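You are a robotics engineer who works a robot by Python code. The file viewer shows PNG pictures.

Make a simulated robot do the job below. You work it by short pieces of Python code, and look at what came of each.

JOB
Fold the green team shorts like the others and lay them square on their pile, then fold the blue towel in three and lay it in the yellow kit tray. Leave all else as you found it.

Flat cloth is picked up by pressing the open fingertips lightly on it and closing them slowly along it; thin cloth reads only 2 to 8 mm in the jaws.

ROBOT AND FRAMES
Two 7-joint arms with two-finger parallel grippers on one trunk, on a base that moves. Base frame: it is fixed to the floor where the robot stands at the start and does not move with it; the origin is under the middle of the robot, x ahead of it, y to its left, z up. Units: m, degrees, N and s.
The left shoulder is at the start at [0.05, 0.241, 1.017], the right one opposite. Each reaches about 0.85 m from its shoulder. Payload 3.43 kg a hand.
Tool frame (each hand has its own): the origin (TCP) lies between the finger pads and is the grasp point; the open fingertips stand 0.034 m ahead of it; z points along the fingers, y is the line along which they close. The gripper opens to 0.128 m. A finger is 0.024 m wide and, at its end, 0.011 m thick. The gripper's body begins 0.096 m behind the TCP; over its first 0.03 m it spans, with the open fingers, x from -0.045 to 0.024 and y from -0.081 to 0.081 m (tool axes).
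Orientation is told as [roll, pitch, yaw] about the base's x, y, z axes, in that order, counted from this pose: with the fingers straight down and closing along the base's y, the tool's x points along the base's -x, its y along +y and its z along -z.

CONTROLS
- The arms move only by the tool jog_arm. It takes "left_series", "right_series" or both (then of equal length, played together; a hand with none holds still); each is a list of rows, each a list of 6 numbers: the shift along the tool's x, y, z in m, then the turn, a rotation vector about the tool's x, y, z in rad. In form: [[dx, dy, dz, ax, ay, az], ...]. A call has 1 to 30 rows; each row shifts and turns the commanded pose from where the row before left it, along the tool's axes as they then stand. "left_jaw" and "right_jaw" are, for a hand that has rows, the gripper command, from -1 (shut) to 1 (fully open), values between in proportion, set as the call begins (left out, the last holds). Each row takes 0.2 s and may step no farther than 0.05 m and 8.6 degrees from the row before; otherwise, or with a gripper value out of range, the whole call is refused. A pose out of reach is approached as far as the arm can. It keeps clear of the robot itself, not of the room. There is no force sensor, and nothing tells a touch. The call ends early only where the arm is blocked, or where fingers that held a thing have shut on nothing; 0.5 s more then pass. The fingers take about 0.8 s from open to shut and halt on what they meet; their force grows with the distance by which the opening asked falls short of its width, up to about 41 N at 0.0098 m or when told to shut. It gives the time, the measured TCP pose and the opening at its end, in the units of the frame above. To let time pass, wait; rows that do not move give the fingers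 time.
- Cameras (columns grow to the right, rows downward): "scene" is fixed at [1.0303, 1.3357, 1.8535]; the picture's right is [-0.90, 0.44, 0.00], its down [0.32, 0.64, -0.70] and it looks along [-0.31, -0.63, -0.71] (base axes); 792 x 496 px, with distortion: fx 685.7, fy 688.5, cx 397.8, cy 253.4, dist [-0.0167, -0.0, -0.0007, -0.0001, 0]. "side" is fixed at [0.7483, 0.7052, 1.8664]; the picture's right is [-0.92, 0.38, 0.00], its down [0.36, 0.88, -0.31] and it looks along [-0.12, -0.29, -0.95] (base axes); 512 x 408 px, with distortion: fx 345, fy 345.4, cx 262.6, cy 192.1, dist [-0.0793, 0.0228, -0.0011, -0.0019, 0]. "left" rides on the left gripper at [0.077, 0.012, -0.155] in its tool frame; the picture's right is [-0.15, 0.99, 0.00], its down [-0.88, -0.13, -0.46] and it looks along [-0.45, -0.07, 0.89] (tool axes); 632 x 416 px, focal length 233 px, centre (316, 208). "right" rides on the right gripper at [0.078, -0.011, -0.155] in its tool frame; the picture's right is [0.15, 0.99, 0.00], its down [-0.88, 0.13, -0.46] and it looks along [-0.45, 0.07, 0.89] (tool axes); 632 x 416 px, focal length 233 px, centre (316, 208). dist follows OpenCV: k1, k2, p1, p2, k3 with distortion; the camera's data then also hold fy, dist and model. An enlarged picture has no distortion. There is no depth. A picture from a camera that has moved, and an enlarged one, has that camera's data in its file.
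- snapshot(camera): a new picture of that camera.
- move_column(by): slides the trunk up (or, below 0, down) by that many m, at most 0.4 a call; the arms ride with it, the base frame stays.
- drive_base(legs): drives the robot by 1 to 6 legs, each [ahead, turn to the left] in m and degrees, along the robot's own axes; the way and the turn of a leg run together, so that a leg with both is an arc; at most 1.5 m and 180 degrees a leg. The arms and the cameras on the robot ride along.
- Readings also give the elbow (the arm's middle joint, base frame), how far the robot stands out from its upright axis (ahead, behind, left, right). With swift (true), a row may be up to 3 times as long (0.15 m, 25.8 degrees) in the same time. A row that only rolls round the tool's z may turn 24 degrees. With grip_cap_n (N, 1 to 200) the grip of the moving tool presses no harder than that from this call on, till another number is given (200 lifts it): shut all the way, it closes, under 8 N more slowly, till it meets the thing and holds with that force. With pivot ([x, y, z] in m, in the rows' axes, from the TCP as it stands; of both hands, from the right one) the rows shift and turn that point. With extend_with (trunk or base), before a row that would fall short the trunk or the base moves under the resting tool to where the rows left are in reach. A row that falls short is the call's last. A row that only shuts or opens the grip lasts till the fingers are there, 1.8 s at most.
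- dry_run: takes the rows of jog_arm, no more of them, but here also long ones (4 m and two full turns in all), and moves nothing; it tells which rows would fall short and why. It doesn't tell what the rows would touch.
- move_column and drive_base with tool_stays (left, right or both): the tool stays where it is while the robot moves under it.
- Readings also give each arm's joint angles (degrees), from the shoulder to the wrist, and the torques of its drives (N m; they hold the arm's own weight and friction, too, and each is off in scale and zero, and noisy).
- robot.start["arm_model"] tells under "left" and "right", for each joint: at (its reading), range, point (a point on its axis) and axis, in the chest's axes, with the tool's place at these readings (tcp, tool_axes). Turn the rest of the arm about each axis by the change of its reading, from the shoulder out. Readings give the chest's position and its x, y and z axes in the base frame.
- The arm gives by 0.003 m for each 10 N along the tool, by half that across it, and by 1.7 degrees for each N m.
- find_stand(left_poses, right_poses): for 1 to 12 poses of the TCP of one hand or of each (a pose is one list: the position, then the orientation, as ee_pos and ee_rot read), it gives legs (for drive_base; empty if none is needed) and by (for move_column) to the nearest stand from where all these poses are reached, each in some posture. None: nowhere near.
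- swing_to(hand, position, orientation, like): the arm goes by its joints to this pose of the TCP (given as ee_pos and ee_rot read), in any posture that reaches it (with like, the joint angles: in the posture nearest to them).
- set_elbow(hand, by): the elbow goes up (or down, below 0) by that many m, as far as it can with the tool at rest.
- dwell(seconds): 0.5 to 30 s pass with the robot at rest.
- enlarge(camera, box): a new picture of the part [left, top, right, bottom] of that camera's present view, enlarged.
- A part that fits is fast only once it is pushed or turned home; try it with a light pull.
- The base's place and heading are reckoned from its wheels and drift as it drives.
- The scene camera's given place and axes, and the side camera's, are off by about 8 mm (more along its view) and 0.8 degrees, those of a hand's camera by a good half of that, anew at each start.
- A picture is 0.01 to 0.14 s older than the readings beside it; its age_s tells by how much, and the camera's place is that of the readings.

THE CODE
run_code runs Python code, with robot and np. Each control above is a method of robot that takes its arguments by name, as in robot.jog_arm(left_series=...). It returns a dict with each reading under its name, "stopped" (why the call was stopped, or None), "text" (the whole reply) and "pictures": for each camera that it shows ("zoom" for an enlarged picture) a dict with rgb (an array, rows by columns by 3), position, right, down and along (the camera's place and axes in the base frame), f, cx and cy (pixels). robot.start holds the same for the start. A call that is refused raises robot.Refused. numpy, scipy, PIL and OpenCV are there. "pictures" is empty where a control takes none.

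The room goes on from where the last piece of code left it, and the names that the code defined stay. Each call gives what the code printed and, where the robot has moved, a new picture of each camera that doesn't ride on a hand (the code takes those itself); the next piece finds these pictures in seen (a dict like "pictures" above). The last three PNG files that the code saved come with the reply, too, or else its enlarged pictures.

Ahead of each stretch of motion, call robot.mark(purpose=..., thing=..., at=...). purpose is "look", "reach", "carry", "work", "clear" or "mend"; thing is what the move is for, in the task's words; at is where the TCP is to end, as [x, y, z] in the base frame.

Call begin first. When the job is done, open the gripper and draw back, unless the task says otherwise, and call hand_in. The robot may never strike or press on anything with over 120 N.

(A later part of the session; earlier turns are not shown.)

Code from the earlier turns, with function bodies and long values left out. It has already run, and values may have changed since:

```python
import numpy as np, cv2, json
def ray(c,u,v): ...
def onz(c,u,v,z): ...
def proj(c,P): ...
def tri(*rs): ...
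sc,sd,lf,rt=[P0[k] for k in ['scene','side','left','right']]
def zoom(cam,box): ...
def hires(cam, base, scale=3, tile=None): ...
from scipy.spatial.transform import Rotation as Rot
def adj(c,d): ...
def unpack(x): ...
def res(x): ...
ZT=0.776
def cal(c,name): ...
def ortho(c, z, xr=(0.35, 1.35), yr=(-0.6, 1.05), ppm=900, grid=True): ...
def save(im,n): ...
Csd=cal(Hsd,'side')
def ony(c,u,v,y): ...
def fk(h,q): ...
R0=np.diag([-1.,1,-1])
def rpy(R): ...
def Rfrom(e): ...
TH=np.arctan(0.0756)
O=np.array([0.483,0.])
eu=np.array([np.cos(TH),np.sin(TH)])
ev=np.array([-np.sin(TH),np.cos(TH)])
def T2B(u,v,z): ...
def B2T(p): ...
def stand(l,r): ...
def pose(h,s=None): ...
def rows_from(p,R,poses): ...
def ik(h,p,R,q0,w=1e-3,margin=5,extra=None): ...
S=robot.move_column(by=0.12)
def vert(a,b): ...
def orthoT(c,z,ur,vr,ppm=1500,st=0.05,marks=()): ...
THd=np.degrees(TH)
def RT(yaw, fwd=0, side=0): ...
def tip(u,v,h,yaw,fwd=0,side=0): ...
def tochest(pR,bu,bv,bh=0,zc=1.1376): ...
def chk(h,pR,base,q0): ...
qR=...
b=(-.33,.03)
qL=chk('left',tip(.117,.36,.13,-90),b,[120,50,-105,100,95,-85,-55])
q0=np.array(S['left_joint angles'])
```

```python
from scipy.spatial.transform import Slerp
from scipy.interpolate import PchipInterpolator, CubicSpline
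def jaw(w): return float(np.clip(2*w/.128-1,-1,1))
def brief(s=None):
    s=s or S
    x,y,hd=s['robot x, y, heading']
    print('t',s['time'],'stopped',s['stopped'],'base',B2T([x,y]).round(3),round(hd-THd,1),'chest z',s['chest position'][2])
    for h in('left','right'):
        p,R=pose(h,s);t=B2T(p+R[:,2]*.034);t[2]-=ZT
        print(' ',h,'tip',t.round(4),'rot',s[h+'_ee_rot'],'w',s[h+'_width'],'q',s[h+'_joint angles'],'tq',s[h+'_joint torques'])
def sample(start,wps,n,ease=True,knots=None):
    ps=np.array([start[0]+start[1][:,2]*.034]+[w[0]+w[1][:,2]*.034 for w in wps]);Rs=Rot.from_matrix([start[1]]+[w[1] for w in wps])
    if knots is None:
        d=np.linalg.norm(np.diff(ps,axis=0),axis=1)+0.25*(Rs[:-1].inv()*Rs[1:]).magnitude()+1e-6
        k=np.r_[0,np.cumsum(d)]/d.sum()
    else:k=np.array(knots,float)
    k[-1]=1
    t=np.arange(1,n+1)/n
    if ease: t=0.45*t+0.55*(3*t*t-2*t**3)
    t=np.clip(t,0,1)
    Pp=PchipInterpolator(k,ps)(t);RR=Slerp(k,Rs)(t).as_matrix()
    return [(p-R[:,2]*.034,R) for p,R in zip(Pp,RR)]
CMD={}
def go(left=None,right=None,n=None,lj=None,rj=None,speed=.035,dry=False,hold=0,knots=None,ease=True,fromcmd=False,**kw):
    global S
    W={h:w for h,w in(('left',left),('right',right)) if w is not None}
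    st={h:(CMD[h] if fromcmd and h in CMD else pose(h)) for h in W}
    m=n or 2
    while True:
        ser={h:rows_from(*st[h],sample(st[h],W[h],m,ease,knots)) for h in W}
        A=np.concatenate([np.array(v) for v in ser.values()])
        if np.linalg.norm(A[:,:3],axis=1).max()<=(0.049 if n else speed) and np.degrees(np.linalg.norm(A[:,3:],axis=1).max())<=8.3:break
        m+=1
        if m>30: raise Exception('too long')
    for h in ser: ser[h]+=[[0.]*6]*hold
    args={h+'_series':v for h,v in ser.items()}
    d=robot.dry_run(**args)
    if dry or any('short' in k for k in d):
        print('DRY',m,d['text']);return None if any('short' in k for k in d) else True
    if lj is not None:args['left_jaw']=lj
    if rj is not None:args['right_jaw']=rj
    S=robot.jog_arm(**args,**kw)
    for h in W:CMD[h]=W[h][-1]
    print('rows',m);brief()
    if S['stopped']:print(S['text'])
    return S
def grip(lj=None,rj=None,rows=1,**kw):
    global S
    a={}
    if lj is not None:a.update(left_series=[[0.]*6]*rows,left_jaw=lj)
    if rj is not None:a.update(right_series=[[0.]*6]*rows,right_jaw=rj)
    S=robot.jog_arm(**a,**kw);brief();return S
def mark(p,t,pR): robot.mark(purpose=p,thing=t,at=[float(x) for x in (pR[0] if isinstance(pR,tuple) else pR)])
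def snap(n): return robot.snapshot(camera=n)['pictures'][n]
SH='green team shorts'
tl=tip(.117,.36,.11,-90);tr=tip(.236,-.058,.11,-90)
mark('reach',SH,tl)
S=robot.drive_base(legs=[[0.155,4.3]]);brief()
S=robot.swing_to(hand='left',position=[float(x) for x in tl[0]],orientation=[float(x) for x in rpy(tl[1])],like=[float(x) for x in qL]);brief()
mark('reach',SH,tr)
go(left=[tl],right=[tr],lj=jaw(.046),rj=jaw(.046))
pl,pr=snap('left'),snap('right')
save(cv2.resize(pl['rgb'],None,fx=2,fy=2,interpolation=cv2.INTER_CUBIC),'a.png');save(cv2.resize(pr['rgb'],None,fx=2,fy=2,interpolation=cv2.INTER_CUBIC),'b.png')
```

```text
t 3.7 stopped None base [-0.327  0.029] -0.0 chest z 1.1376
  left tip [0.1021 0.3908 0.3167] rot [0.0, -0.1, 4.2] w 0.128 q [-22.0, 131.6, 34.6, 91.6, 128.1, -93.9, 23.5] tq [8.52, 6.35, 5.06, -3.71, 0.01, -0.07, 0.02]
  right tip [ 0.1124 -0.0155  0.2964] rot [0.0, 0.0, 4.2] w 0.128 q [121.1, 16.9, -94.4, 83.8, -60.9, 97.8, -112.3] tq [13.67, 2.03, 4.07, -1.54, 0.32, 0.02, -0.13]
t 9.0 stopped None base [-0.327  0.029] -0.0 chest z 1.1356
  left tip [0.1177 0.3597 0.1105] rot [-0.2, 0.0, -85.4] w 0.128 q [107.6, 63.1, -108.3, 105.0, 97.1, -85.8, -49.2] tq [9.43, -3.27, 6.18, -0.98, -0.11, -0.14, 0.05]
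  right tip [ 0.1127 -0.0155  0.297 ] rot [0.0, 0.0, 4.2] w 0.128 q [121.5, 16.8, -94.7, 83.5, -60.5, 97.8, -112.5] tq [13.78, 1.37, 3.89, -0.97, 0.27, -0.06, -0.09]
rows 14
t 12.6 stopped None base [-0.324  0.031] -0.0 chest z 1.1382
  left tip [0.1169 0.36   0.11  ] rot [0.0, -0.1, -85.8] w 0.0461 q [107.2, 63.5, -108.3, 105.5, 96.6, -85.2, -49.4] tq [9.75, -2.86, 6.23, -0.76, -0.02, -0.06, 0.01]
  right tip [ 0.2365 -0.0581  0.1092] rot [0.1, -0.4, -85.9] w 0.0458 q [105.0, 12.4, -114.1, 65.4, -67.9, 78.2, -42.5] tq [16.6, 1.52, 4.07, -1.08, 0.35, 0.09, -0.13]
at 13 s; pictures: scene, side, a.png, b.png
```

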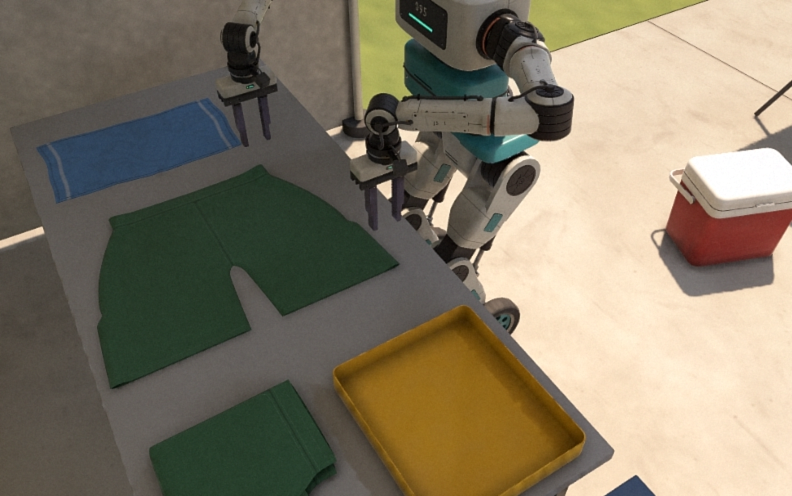

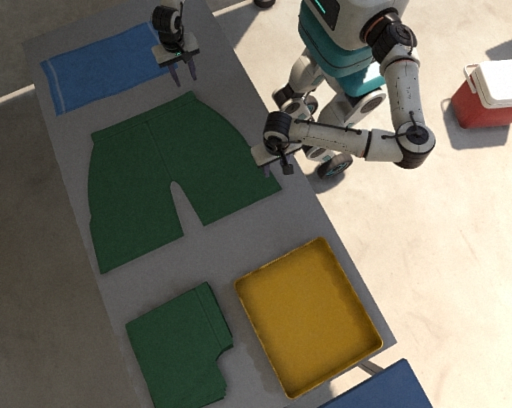

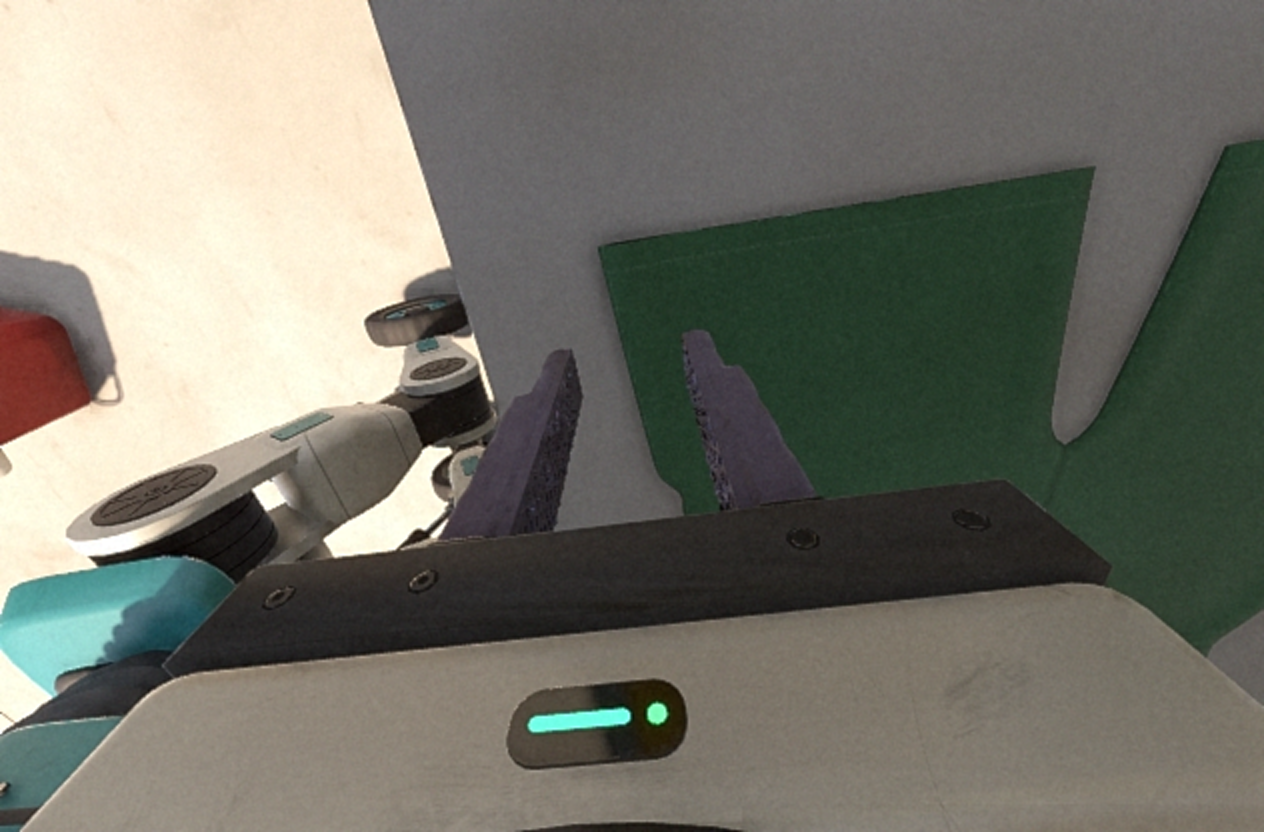

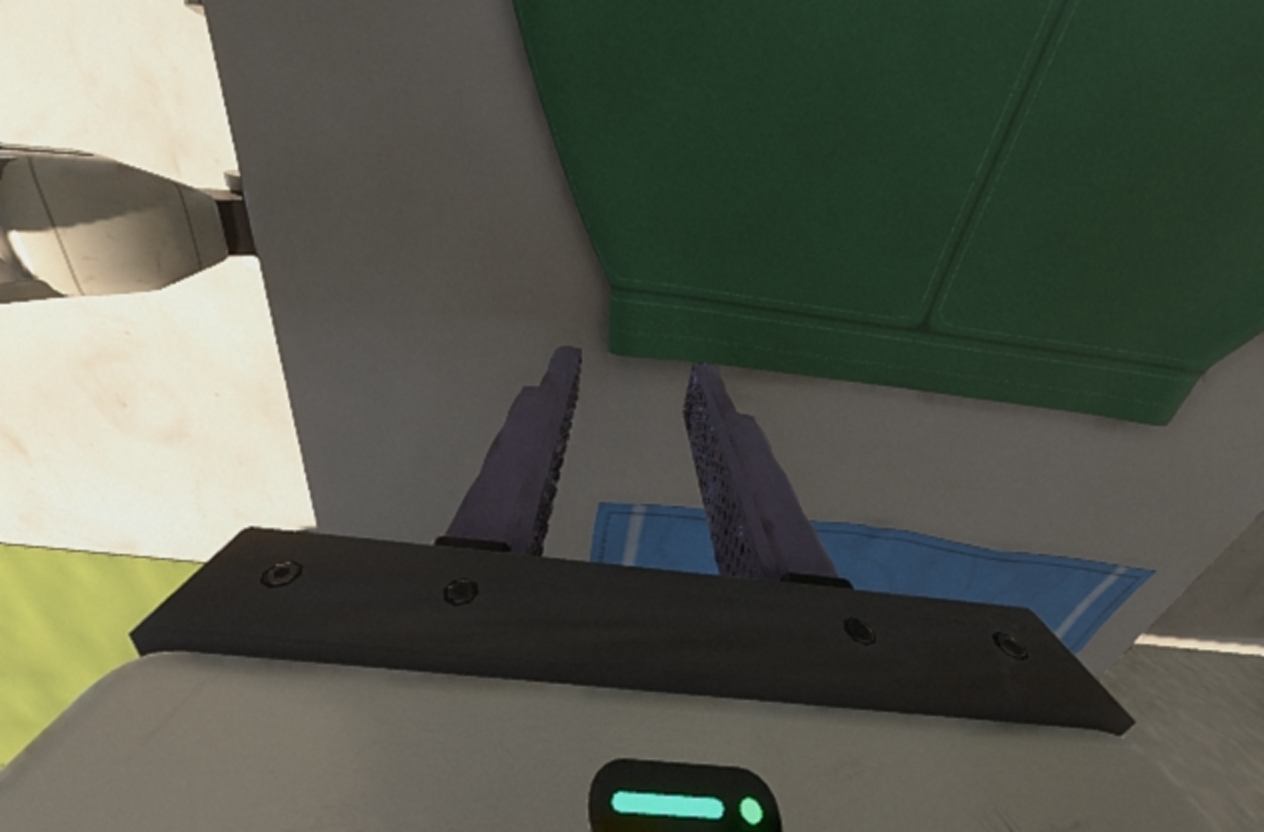

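```python
for nm,c,pp in(('left',pl,{'hemNear':(599,247),'inNear':(1094,167),'inFar':(1226,146),'crotch':(1066,443),'edge1':(370,0),'edge2':(470,330)}),('right',pr,{'wNear':(611,353),'wFar':(1166,424),'tw4':(600,503),'tw2':(1153,571),'edge1':(205,5),'edge2':(315,525)})):
    for z in (ZT-.002,ZT+.003,ZT+.008):
        print(nm,round(z,3),{k:B2T(onz(c,v[0]/2-.25,v[1]/2-.25,z))[:2].round(3).tolist() for k,v in pp.items()})
    p,R=pose(nm);w=S[nm+'_width']
    print('tips',[ (proj(c,p+R@np.array([.012,s*w/2,.034]))[0]*2+.5).round(1) for s in(-1,1)])
for nm,c in(('scene',seen['scene']),('side',seen['side'])):
    C=cal(c,nm)
    for h in('left','right'):
        p,R=pose(h);print(nm,h,[proj(C,p+R@np.array([0,s*.0285,.034]))[0].round(1) for s in(-1,1)])
a=zoom('scene',[340,170,440,250]);b_=zoom('scene',[210,100,310,180])
ims=[]
for z,h in((a,'left'),(b_,'right')):
    im=z['rgb'].copy();p,R=pose(h)
    for s in(-1,1):
        for x in(-.012,.012):
            for y in(.023,.034):
                cv2.circle(im,tuple(np.round(proj(cal(z,'scene'),p+R@np.array([x,s*y,.034]))[0]).astype(int).tolist()),2,(255,255,0),-1)
    ims.append(im)
save(np.vstack(ims),'a.png')
```

```text
left 0.774 {'hemNear': [0.103, 0.403], 'inNear': [0.389, 0.404], 'inFar': [0.459, 0.404], 'crotch': [0.423, 0.214], 'edge1': [0.011, 0.535], 'edge2': [0.009, 0.364]}
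left 0.779 {'hemNear': [0.103, 0.404], 'inNear': [0.385, 0.404], 'inFar': [0.454, 0.404], 'crotch': [0.418, 0.218], 'edge1': [0.013, 0.533], 'edge2': [0.011, 0.366]}
left 0.784 {'hemNear': [0.103, 0.404], 'inNear': [0.381, 0.405], 'inFar': [0.448, 0.405], 'crotch': [0.413, 0.222], 'edge1': [0.015, 0.531], 'edge2': [0.013, 0.367]}
tips [array([575.7, 360.5]), array([682.6, 345.4])]
right 0.774 {'wNear': [0.225, -0.088], 'wFar': [0.634, -0.084], 'tw4': [0.232, -0.215], 'tw2': [0.72, -0.22], 'edge1': [0.003, 0.064], 'edge2': [0.002, -0.271]}
right 0.779 {'wNear': [0.225, -0.086], 'wFar': [0.627, -0.082], 'tw4': [0.232, -0.211], 'tw2': [0.712, -0.216], 'edge1': [0.007, 0.063], 'edge2': [0.005, -0.266]}
right 0.784 {'wNear': [0.225, -0.084], 'wFar': [0.62, -0.081], 'tw4': [0.231, -0.207], 'tw2': [0.703, -0.212], 'edge1': [0.011, 0.063], 'edge2': [0.009, -0.261]}
tips [array([586. , 345.9]), array([692., 361.])]
scene left [array([393.7, 218. ]), array([370.4, 227.3])]
scene right [array([264.1, 136.4]), array([242.1, 143.4])]
side left [array([280.7, 166.8]), array([263.9, 174.5])]
side right [array([192.1,  77.4]), array([176.2,  83.8])]
at 13 s; pictures: a.png
```

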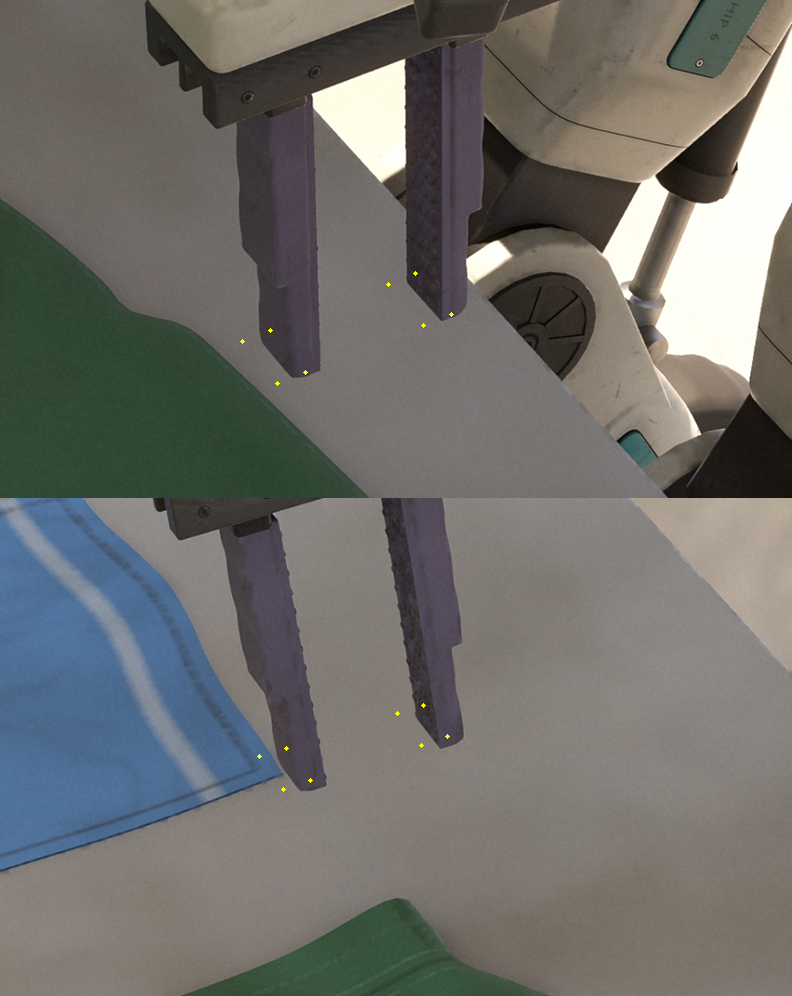

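```python
tl=tip(.124,.367,-.001,-90);tr=tip(.242,-.057,-.001,-90)
mark('reach',SH,tl)
go(left=[tip(.124,.367,.02,-90),tl],right=[tip(.242,-.057,.02,-90),tr],n=7,knots=[0,.6,1])
def hands(scale=1.5,name='a.png'):
    global pl,pr
    pl,pr=snap('left'),snap('right')
    save(np.vstack([cv2.resize(p['rgb'][:300],None,fx=2,fy=2,interpolation=cv2.INTER_CUBIC) for p in(pl,pr)]),name)
def zat(cam,P,half):
    base=sc if cam=='scene' else sd
    uv=proj(cal(base,cam),P)[0];H,W=base['rgb'].shape[:2];hh=half*H/W
    l=np.clip(uv[0]-half,0,W-2*half);t=np.clip(uv[1]-hh,0,H-2*hh)
    return zoom(cam,[l,t,l+2*half,t+2*hh])
def tips(name='b.png',half=60,cam='scene',hs=('left','right')):
    save(np.vstack([zat(cam,pose(h)[0]+pose(h)[1][:,2]*.034,half)['rgb'] for h in hs]),name)
hands();tips()
```

```text
rows 7
t 14.2 stopped None base [-0.324  0.031] -0.0 chest z 1.1389
  left tip [0.1252 0.3671 0.006 ] rot [0.8, 0.0, -85.7] w 0.0458 q [94.7, 61.4, -112.2, 101.1, 88.3, -71.3, -50.2] tq [5.33, -1.22, 2.81, 0.11, -0.13, 0.57, 0.06]
  right tip [ 0.2415 -0.0556  0.0066] rot [0.6, 0.4, -85.4] w 0.0455 q [94.7, 9.8, -118.4, 60.8, -71.6, 68.1, -44.1] tq [10.48, 0.37, 1.2, 0.3, 0.43, -0.55, -0.19]
at 14 s; pictures: scene, side, a.png, b.png
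```

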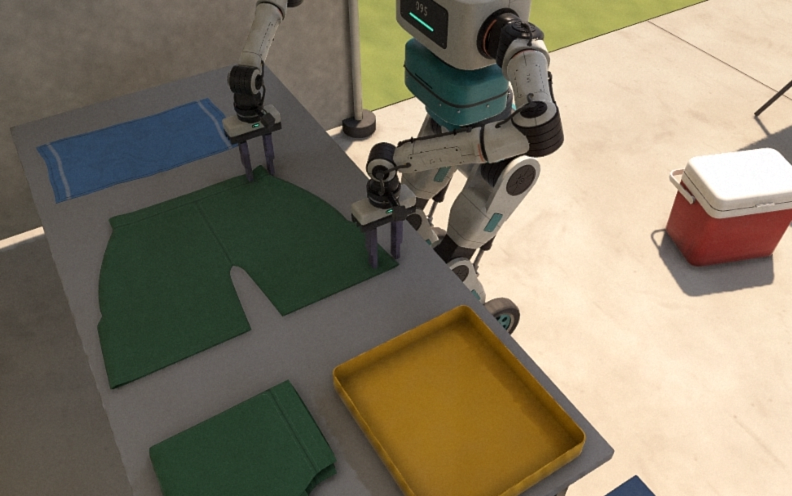

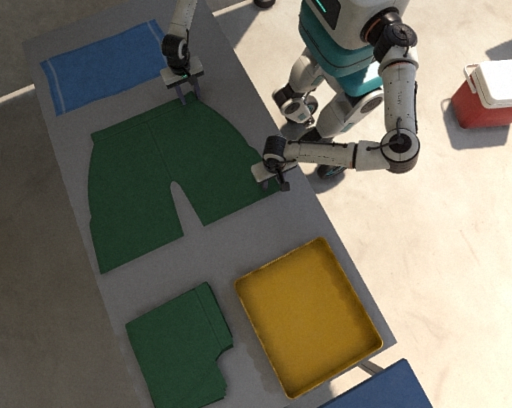

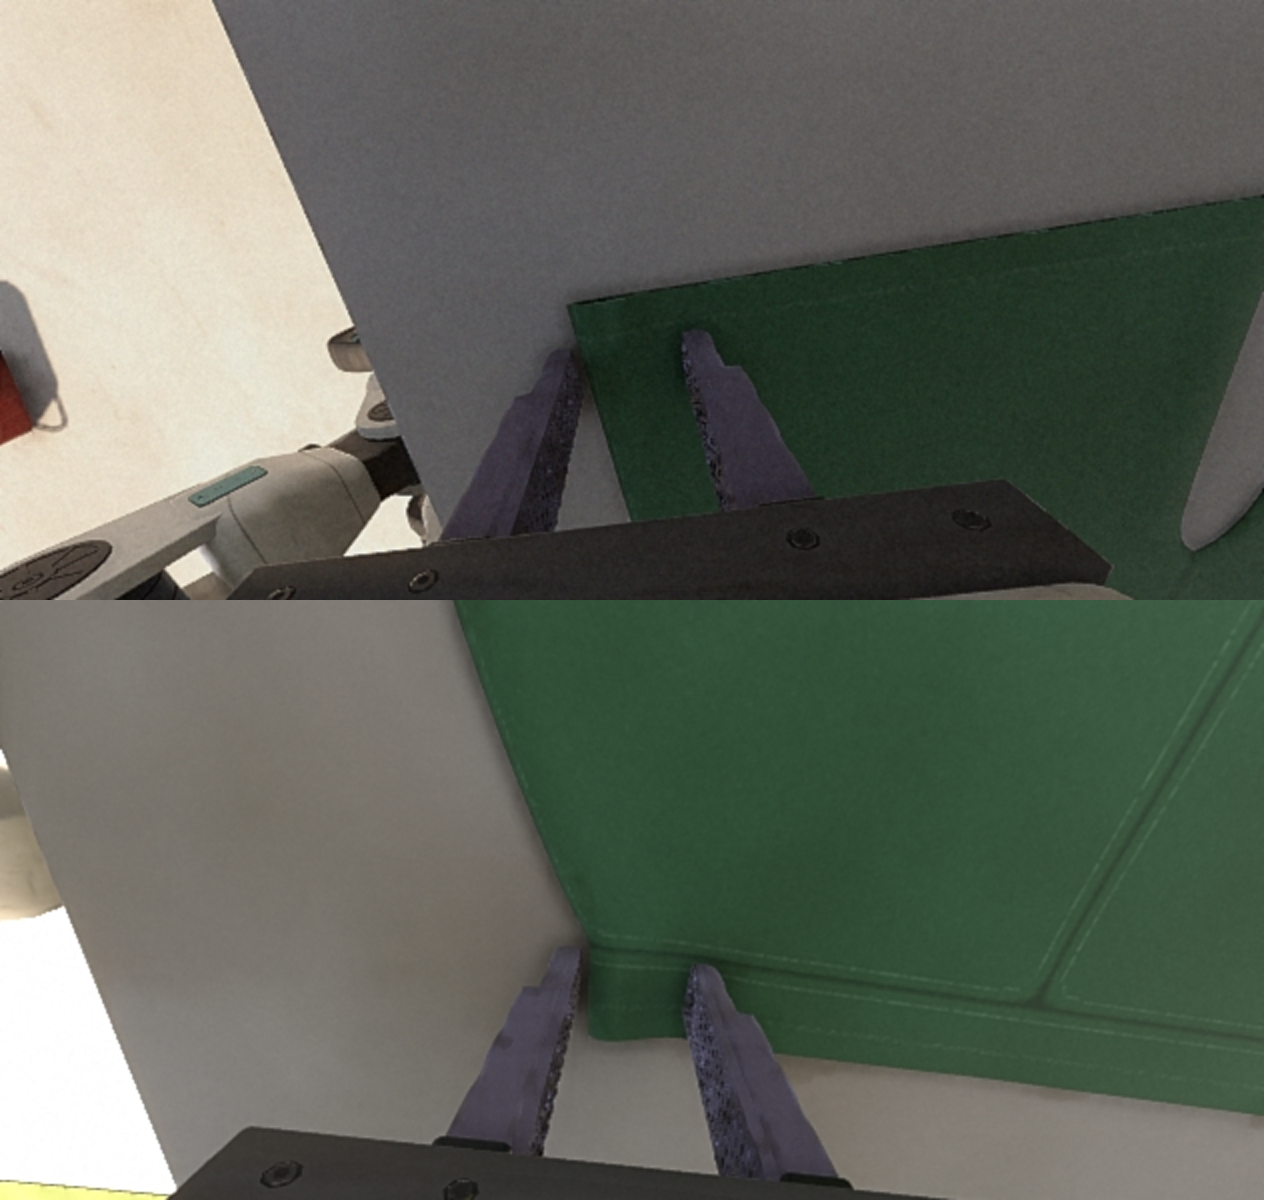

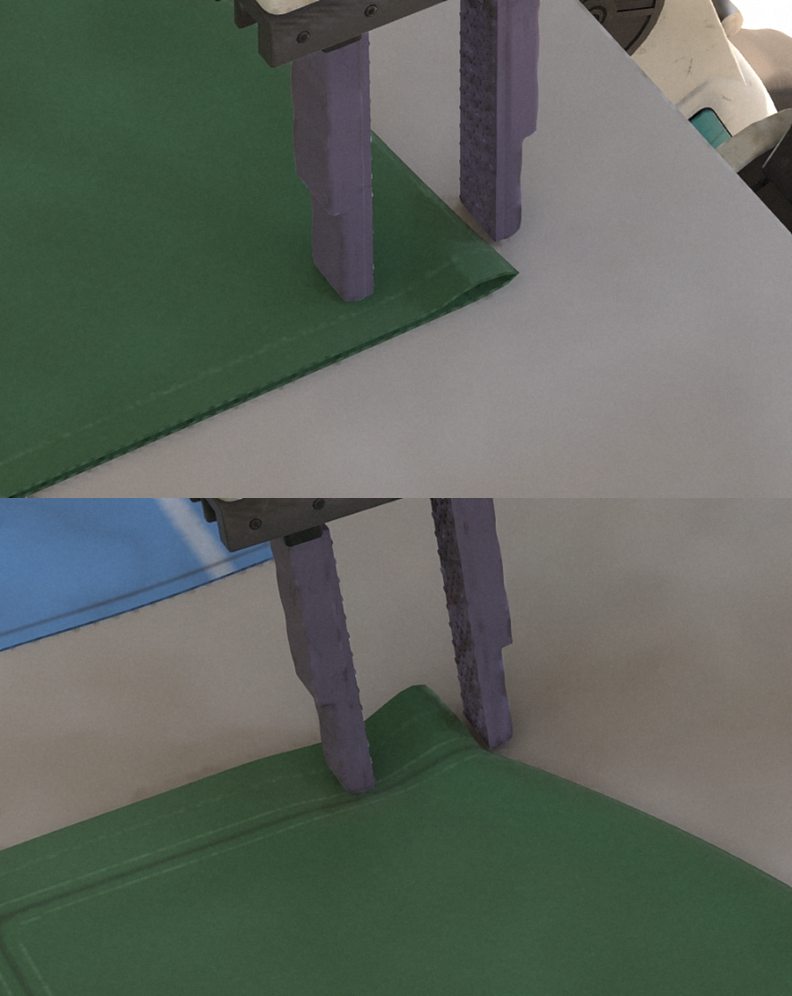

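```python
mark('work',SH,pose('left')[0])
rows=[[0,0,-.001,0,0,0]]*3+[[0.]*6]*4
S=robot.jog_arm(left_series=rows,right_series=rows,left_jaw=-1,right_jaw=-1,grip_cap_n=20);brief()
hands();tips()
```

```text
t 16.3 stopped None base [-0.324  0.031] -0.0 chest z 1.1383
  left tip [0.1266 0.3661 0.0066] rot [0.9, -0.2, -86.0] w 0.011 q [94.7, 61.5, -111.9, 101.3, 88.3, -71.4, -50.4] tq [6.63, 0.49, 3.0, 0.23, -0.11, -0.56, 0.0]
  right tip [ 0.243  -0.0553  0.0072] rot [0.7, 0.7, -85.2] w 0.01 q [94.8, 10.2, -118.2, 61.3, -71.6, 67.8, -44.2] tq [11.7, 1.06, 0.93, 0.57, 0.45, 0.47, -0.1]
at 16 s; pictures: scene, side, a.png, b.png
```

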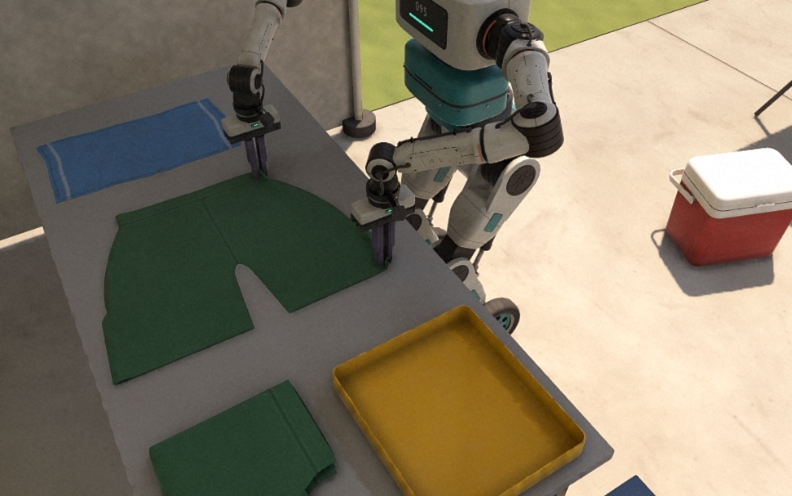

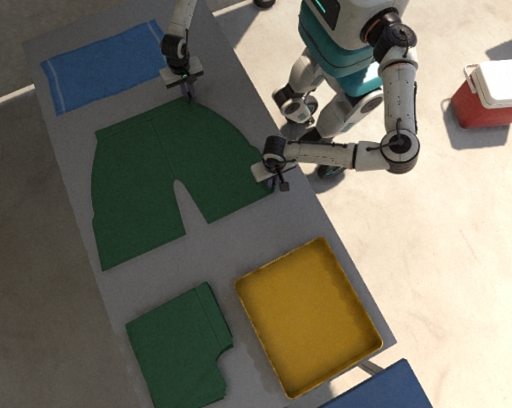

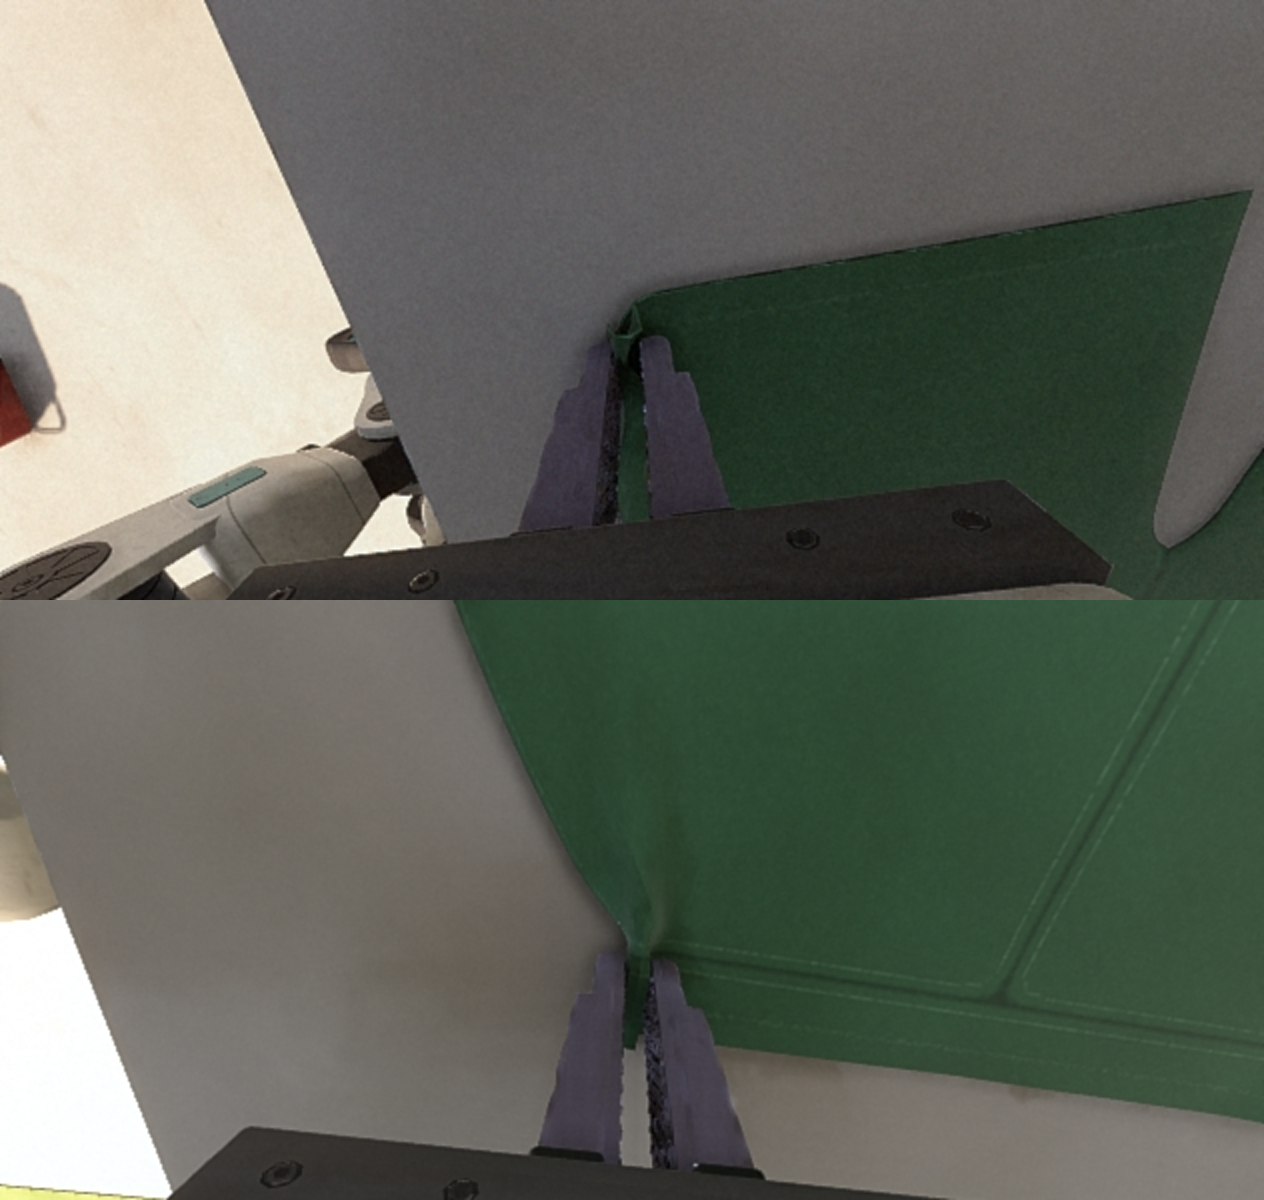

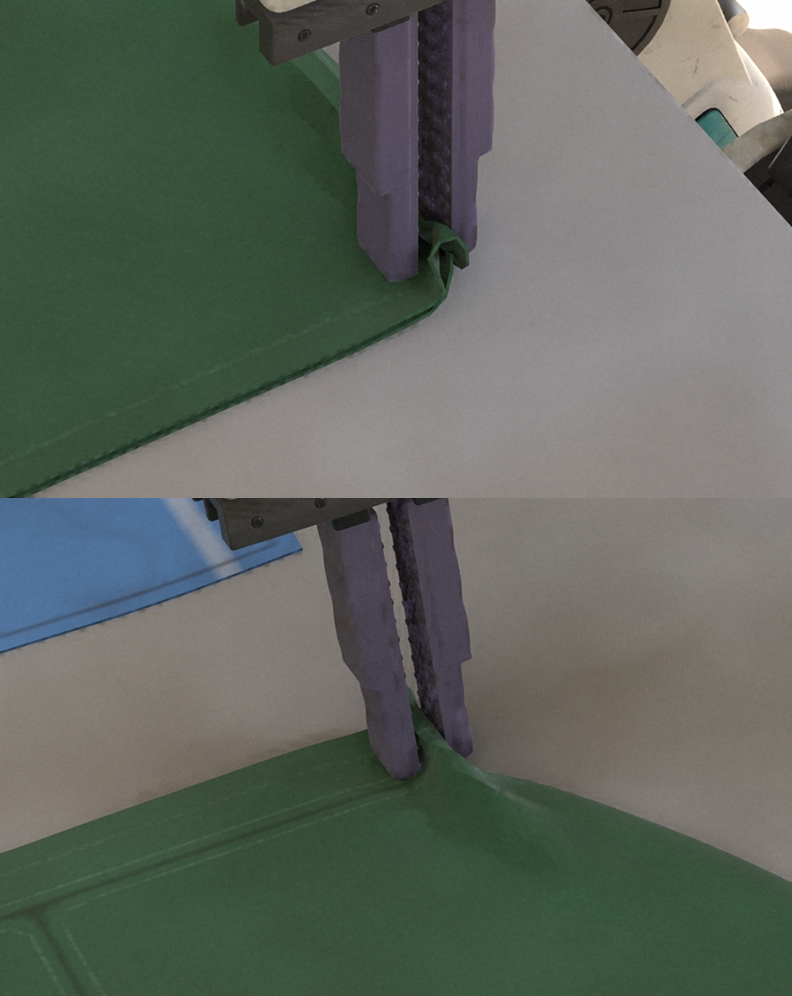

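```python
for h in CMD: CMD[h]=(CMD[h][0]+[0,0,.003],CMD[h][1])
RH,RW=.275,.159
def plate(uc,th,k=1.):
    c,s=np.cos(np.radians(th)),np.sin(np.radians(th))
    return tip(uc-k*RH*c,.366,.006+k*RH*s,-90),tip(uc-k*RW*c,-.054,.006+k*RW*s,-90)
W=[plate(.395,12),plate(.36,26),plate(.30,40),plate(.23,50)]
mark('work',SH,W[-1][0])
go(left=[w[0] for w in W],right=[w[1] for w in W],n=16,fromcmd=True,knots=[0,.22,.47,.75,1])
def top(z=.785,ur=(0,.76),vr=(-.2,.6),name='b.png',ppm=1300,marks=()):
    cs=[proj(cal(sd,'side'),T2B(u,v,z))[0] for u in ur for v in vr];cs=np.array(cs)
    l,t=np.maximum(cs.min(0),0);r,b=np.minimum(cs.max(0),[512,408])
    global ZS
    ZS=cal(zoom('side',[l,t,r,b]),'side');save(orthoT(ZS,z,ur,vr,ppm,marks=marks),name)
top();save(zoom('scene',[130,60,500,400])['rgb'],'c.png')
```

```text
rows 16
t 20.2 stopped None base [-0.324  0.031] -0.0 chest z 1.1383
  left tip [0.0529 0.3666 0.2166] rot [0.1, 0.2, -85.8] w 0.0028 q [120.1, 71.1, -100.7, 114.9, 106.2, -102.1, -45.3] tq [8.26, -4.31, 5.75, -1.41, -0.1, -0.25, 0.04]
  right tip [ 0.1274 -0.054   0.128 ] rot [-0.2, 0.6, -85.6] w 0.0034 q [115.0, 22.4, -115.5, 97.1, -67.7, 72.6, -24.2] tq [14.27, 0.85, 4.27, -0.79, 0.26, 0.13, -0.12]
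at 21 s; pictures: scene, side, b.png, c.png
```

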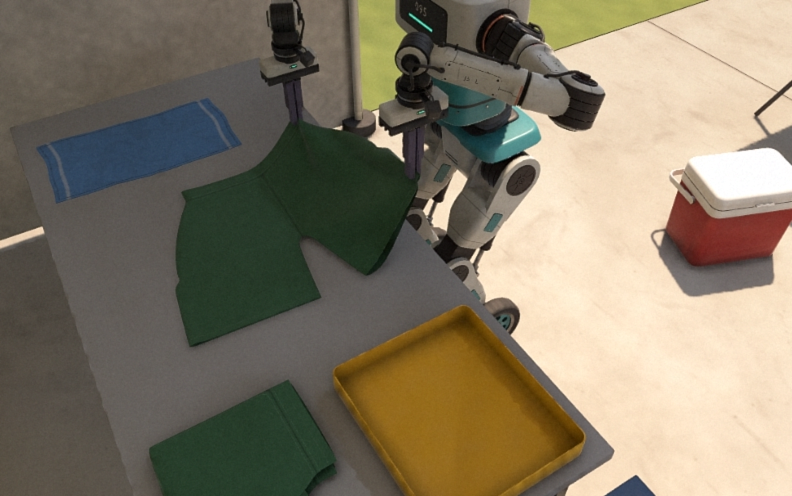

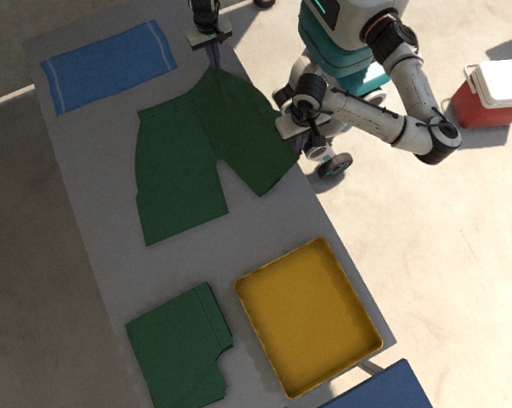

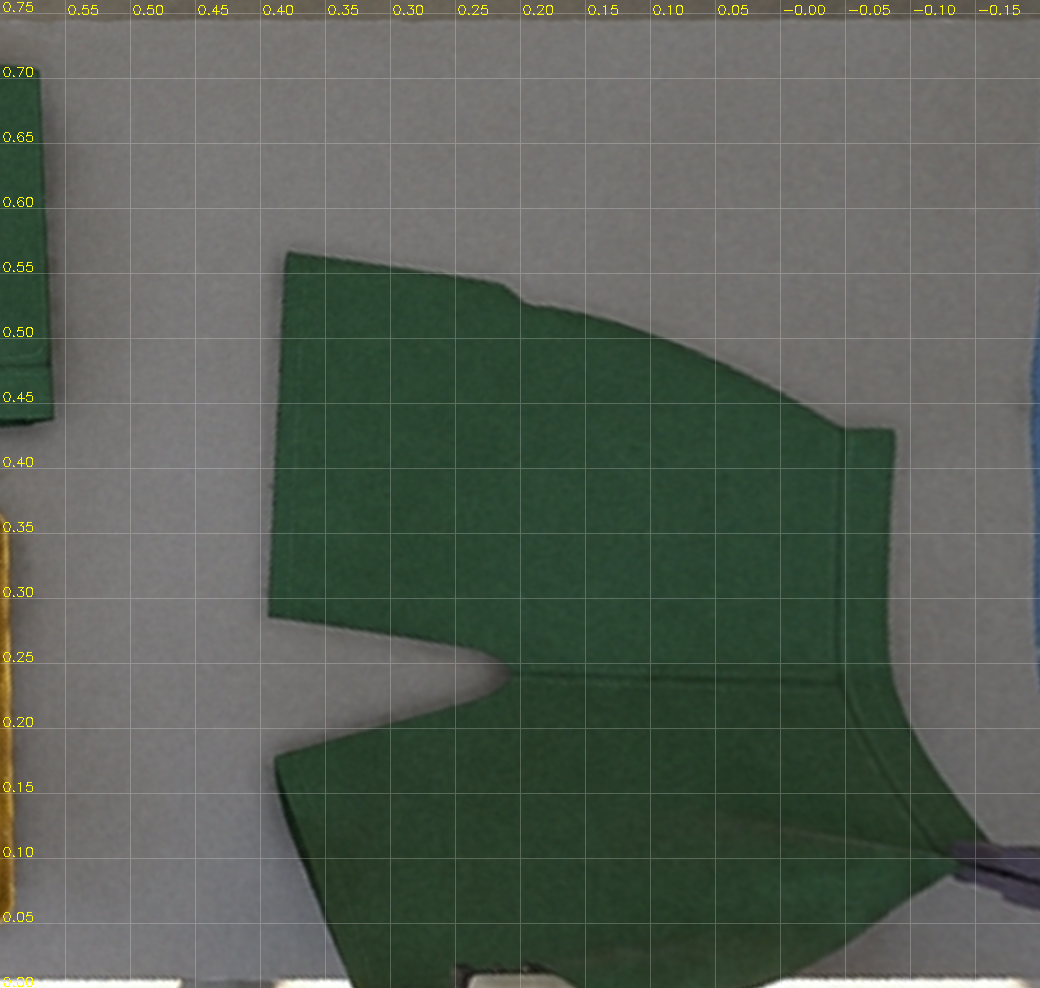

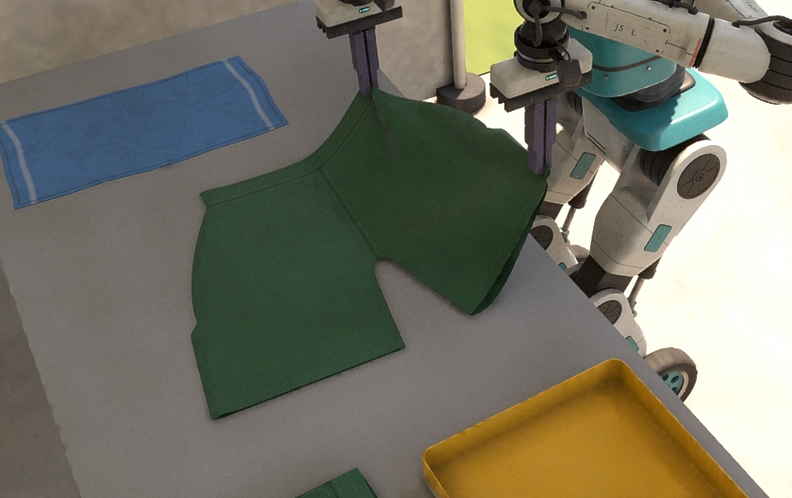

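```python
tl=tip(.012,.366,.236,-90);tr=tip(.086,-.054,.136,-90)
mark('work',SH,tl)
if go(left=[tl],right=[tr],n=5,fromcmd=True):
    top(name='a.png')
    mark('work',SH,tip(.187,.366,.236,-90))
    S=robot.drive_base(legs=[[0.172,0]]);print(S['text'][:200]);brief()
    top();save(zoom('scene',[130,30,500,400])['rgb'],'c.png')
```

```text
rows 5
t 21.9 stopped None base [-0.324  0.031] -0.0 chest z 1.1383
  left tip [0.0118 0.366  0.2353] rot [0.1, 0.1, -85.8] w 0.0028 q [123.2, 75.7, -97.3, 121.6, 110.3, -106.7, -41.5] tq [6.41, -5.63, 5.02, -2.12, -0.02, -0.33, -0.01]
  right tip [ 0.085  -0.0541  0.1365] rot [-0.1, 0.6, -85.7] w 0.0034 q [118.0, 25.1, -114.6, 107.0, -68.0, 71.8, -17.4] tq [13.44, 0.7, 4.4, -0.75, 0.36, 0.2, -0.11]
time: 23.9
left_ee_pos: [0.6403, 0.3781, 1.045]
left_ee_rot: [0.1, 0.2, -85.8]
left_width: 0.0028
left_joint angles: [123.2, 75.7, -97.3, 121.6, 110.3, -106.7, -41.5]
left_joint torques: [6.68, -5.54,
t 23.9 stopped None base [-0.148  0.03 ] -0.0 chest z 1.1383
  left tip [0.1854 0.3653 0.235 ] rot [0.1, 0.2, -85.8] w 0.0028 q [123.2, 75.7, -97.3, 121.6, 110.3, -106.7, -41.5] tq [6.68, -5.54, 5.09, -2.18, 0.02, -0.22, 0.0]
  right tip [ 0.2587 -0.0552  0.1361] rot [-0.2, 0.6, -85.6] w 0.0034 q [117.9, 25.1, -114.7, 106.9, -68.0, 71.9, -17.5] tq [12.96, 1.6, 4.37, -1.0, 0.29, 0.16, -0.22]
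at 25 s; pictures: scene, side, a.png, b.png, c.png
```

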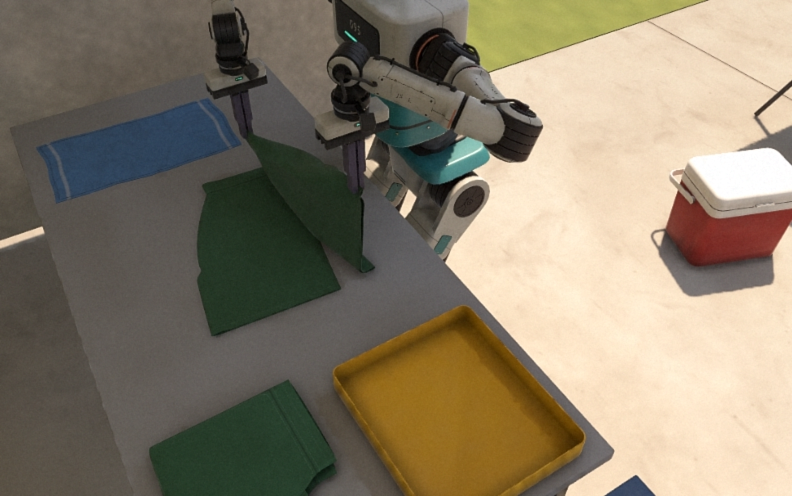

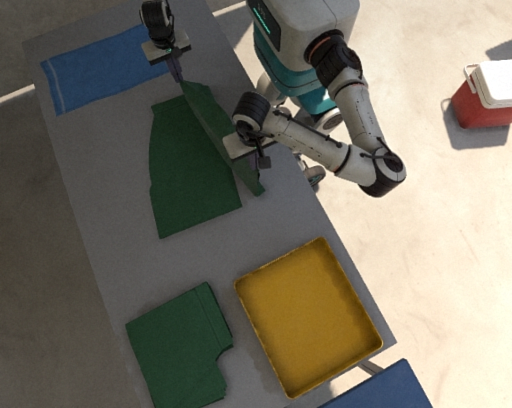

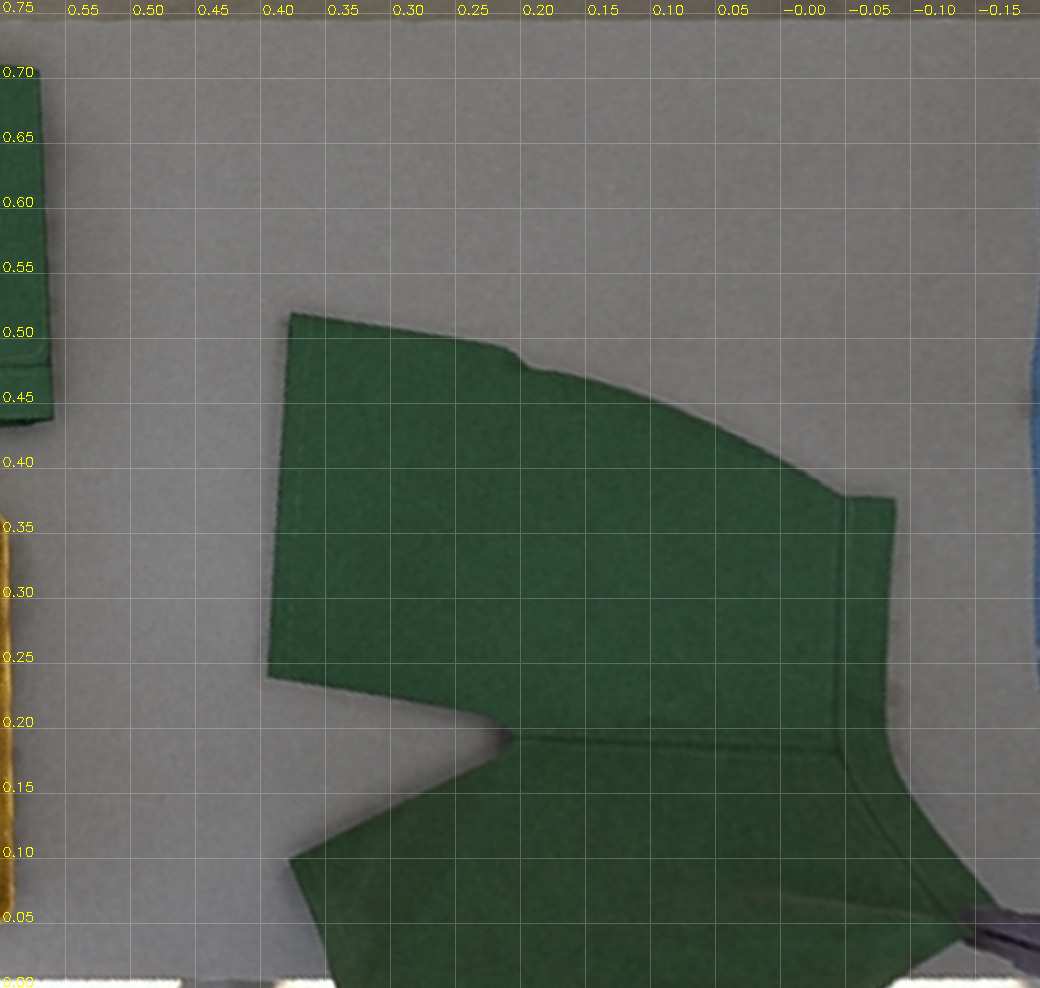

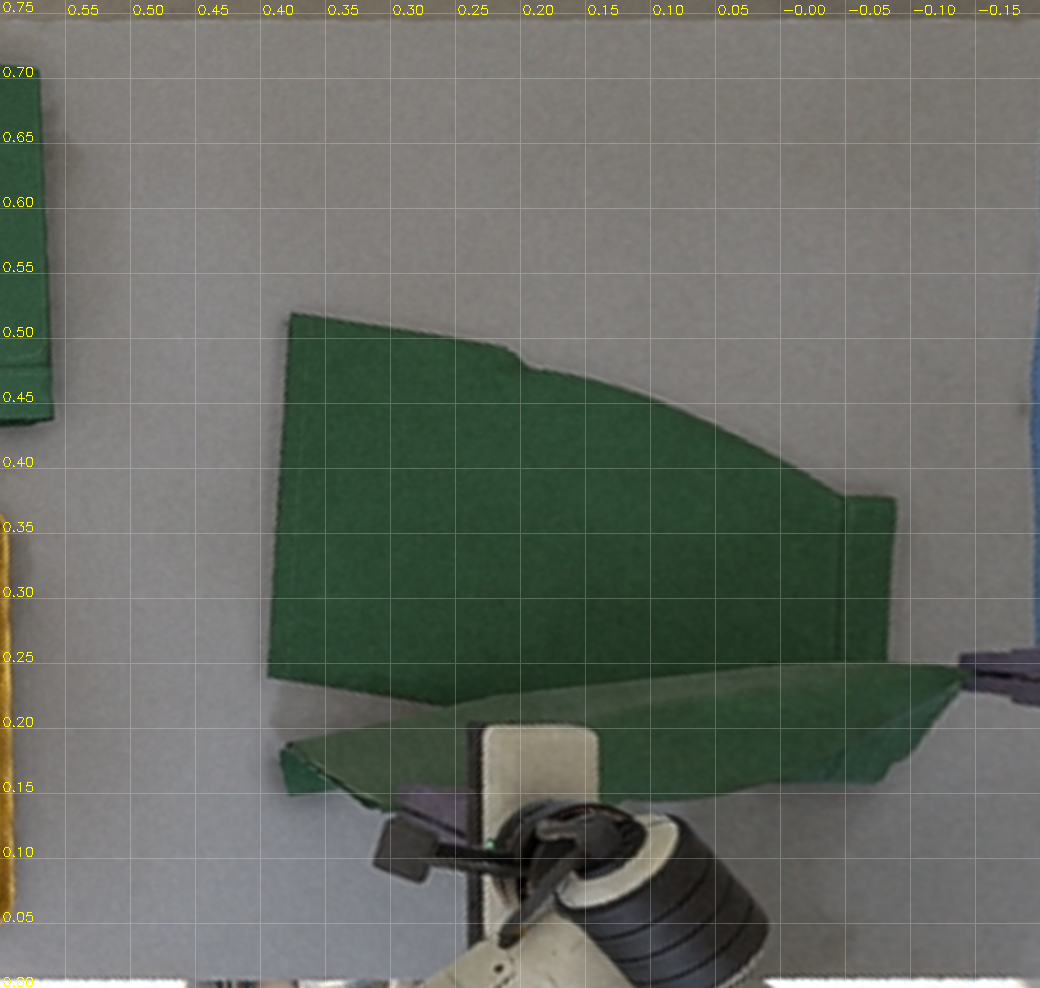

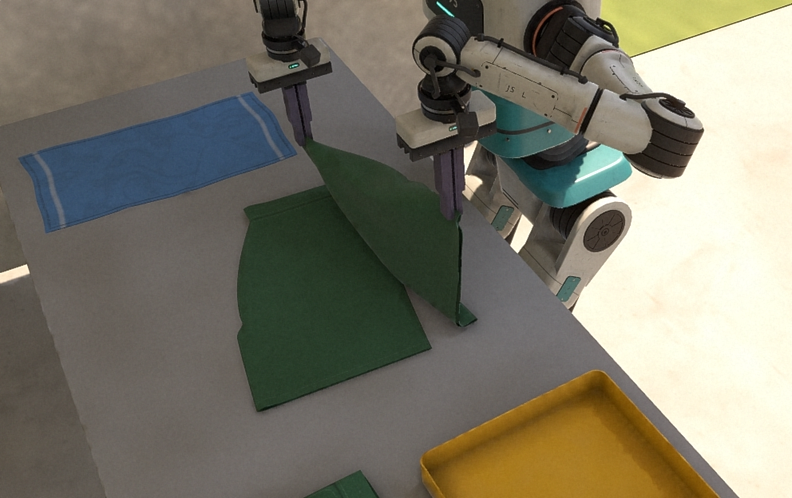

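```python
pl,pr=snap('left'),snap('right')
save(np.vstack([cv2.resize(p['rgb'][:330],None,fx=2,fy=2,interpolation=cv2.INTER_CUBIC) for p in(pl,pr)]),'a.png')
save(zoom('scene',[220,100,400,290])['rgb'],'b.png');save(zoom('side',[150,60,290,210])['rgb'],'c.png')
```

```text
at 25 s; pictures: a.png, b.png, c.png
```

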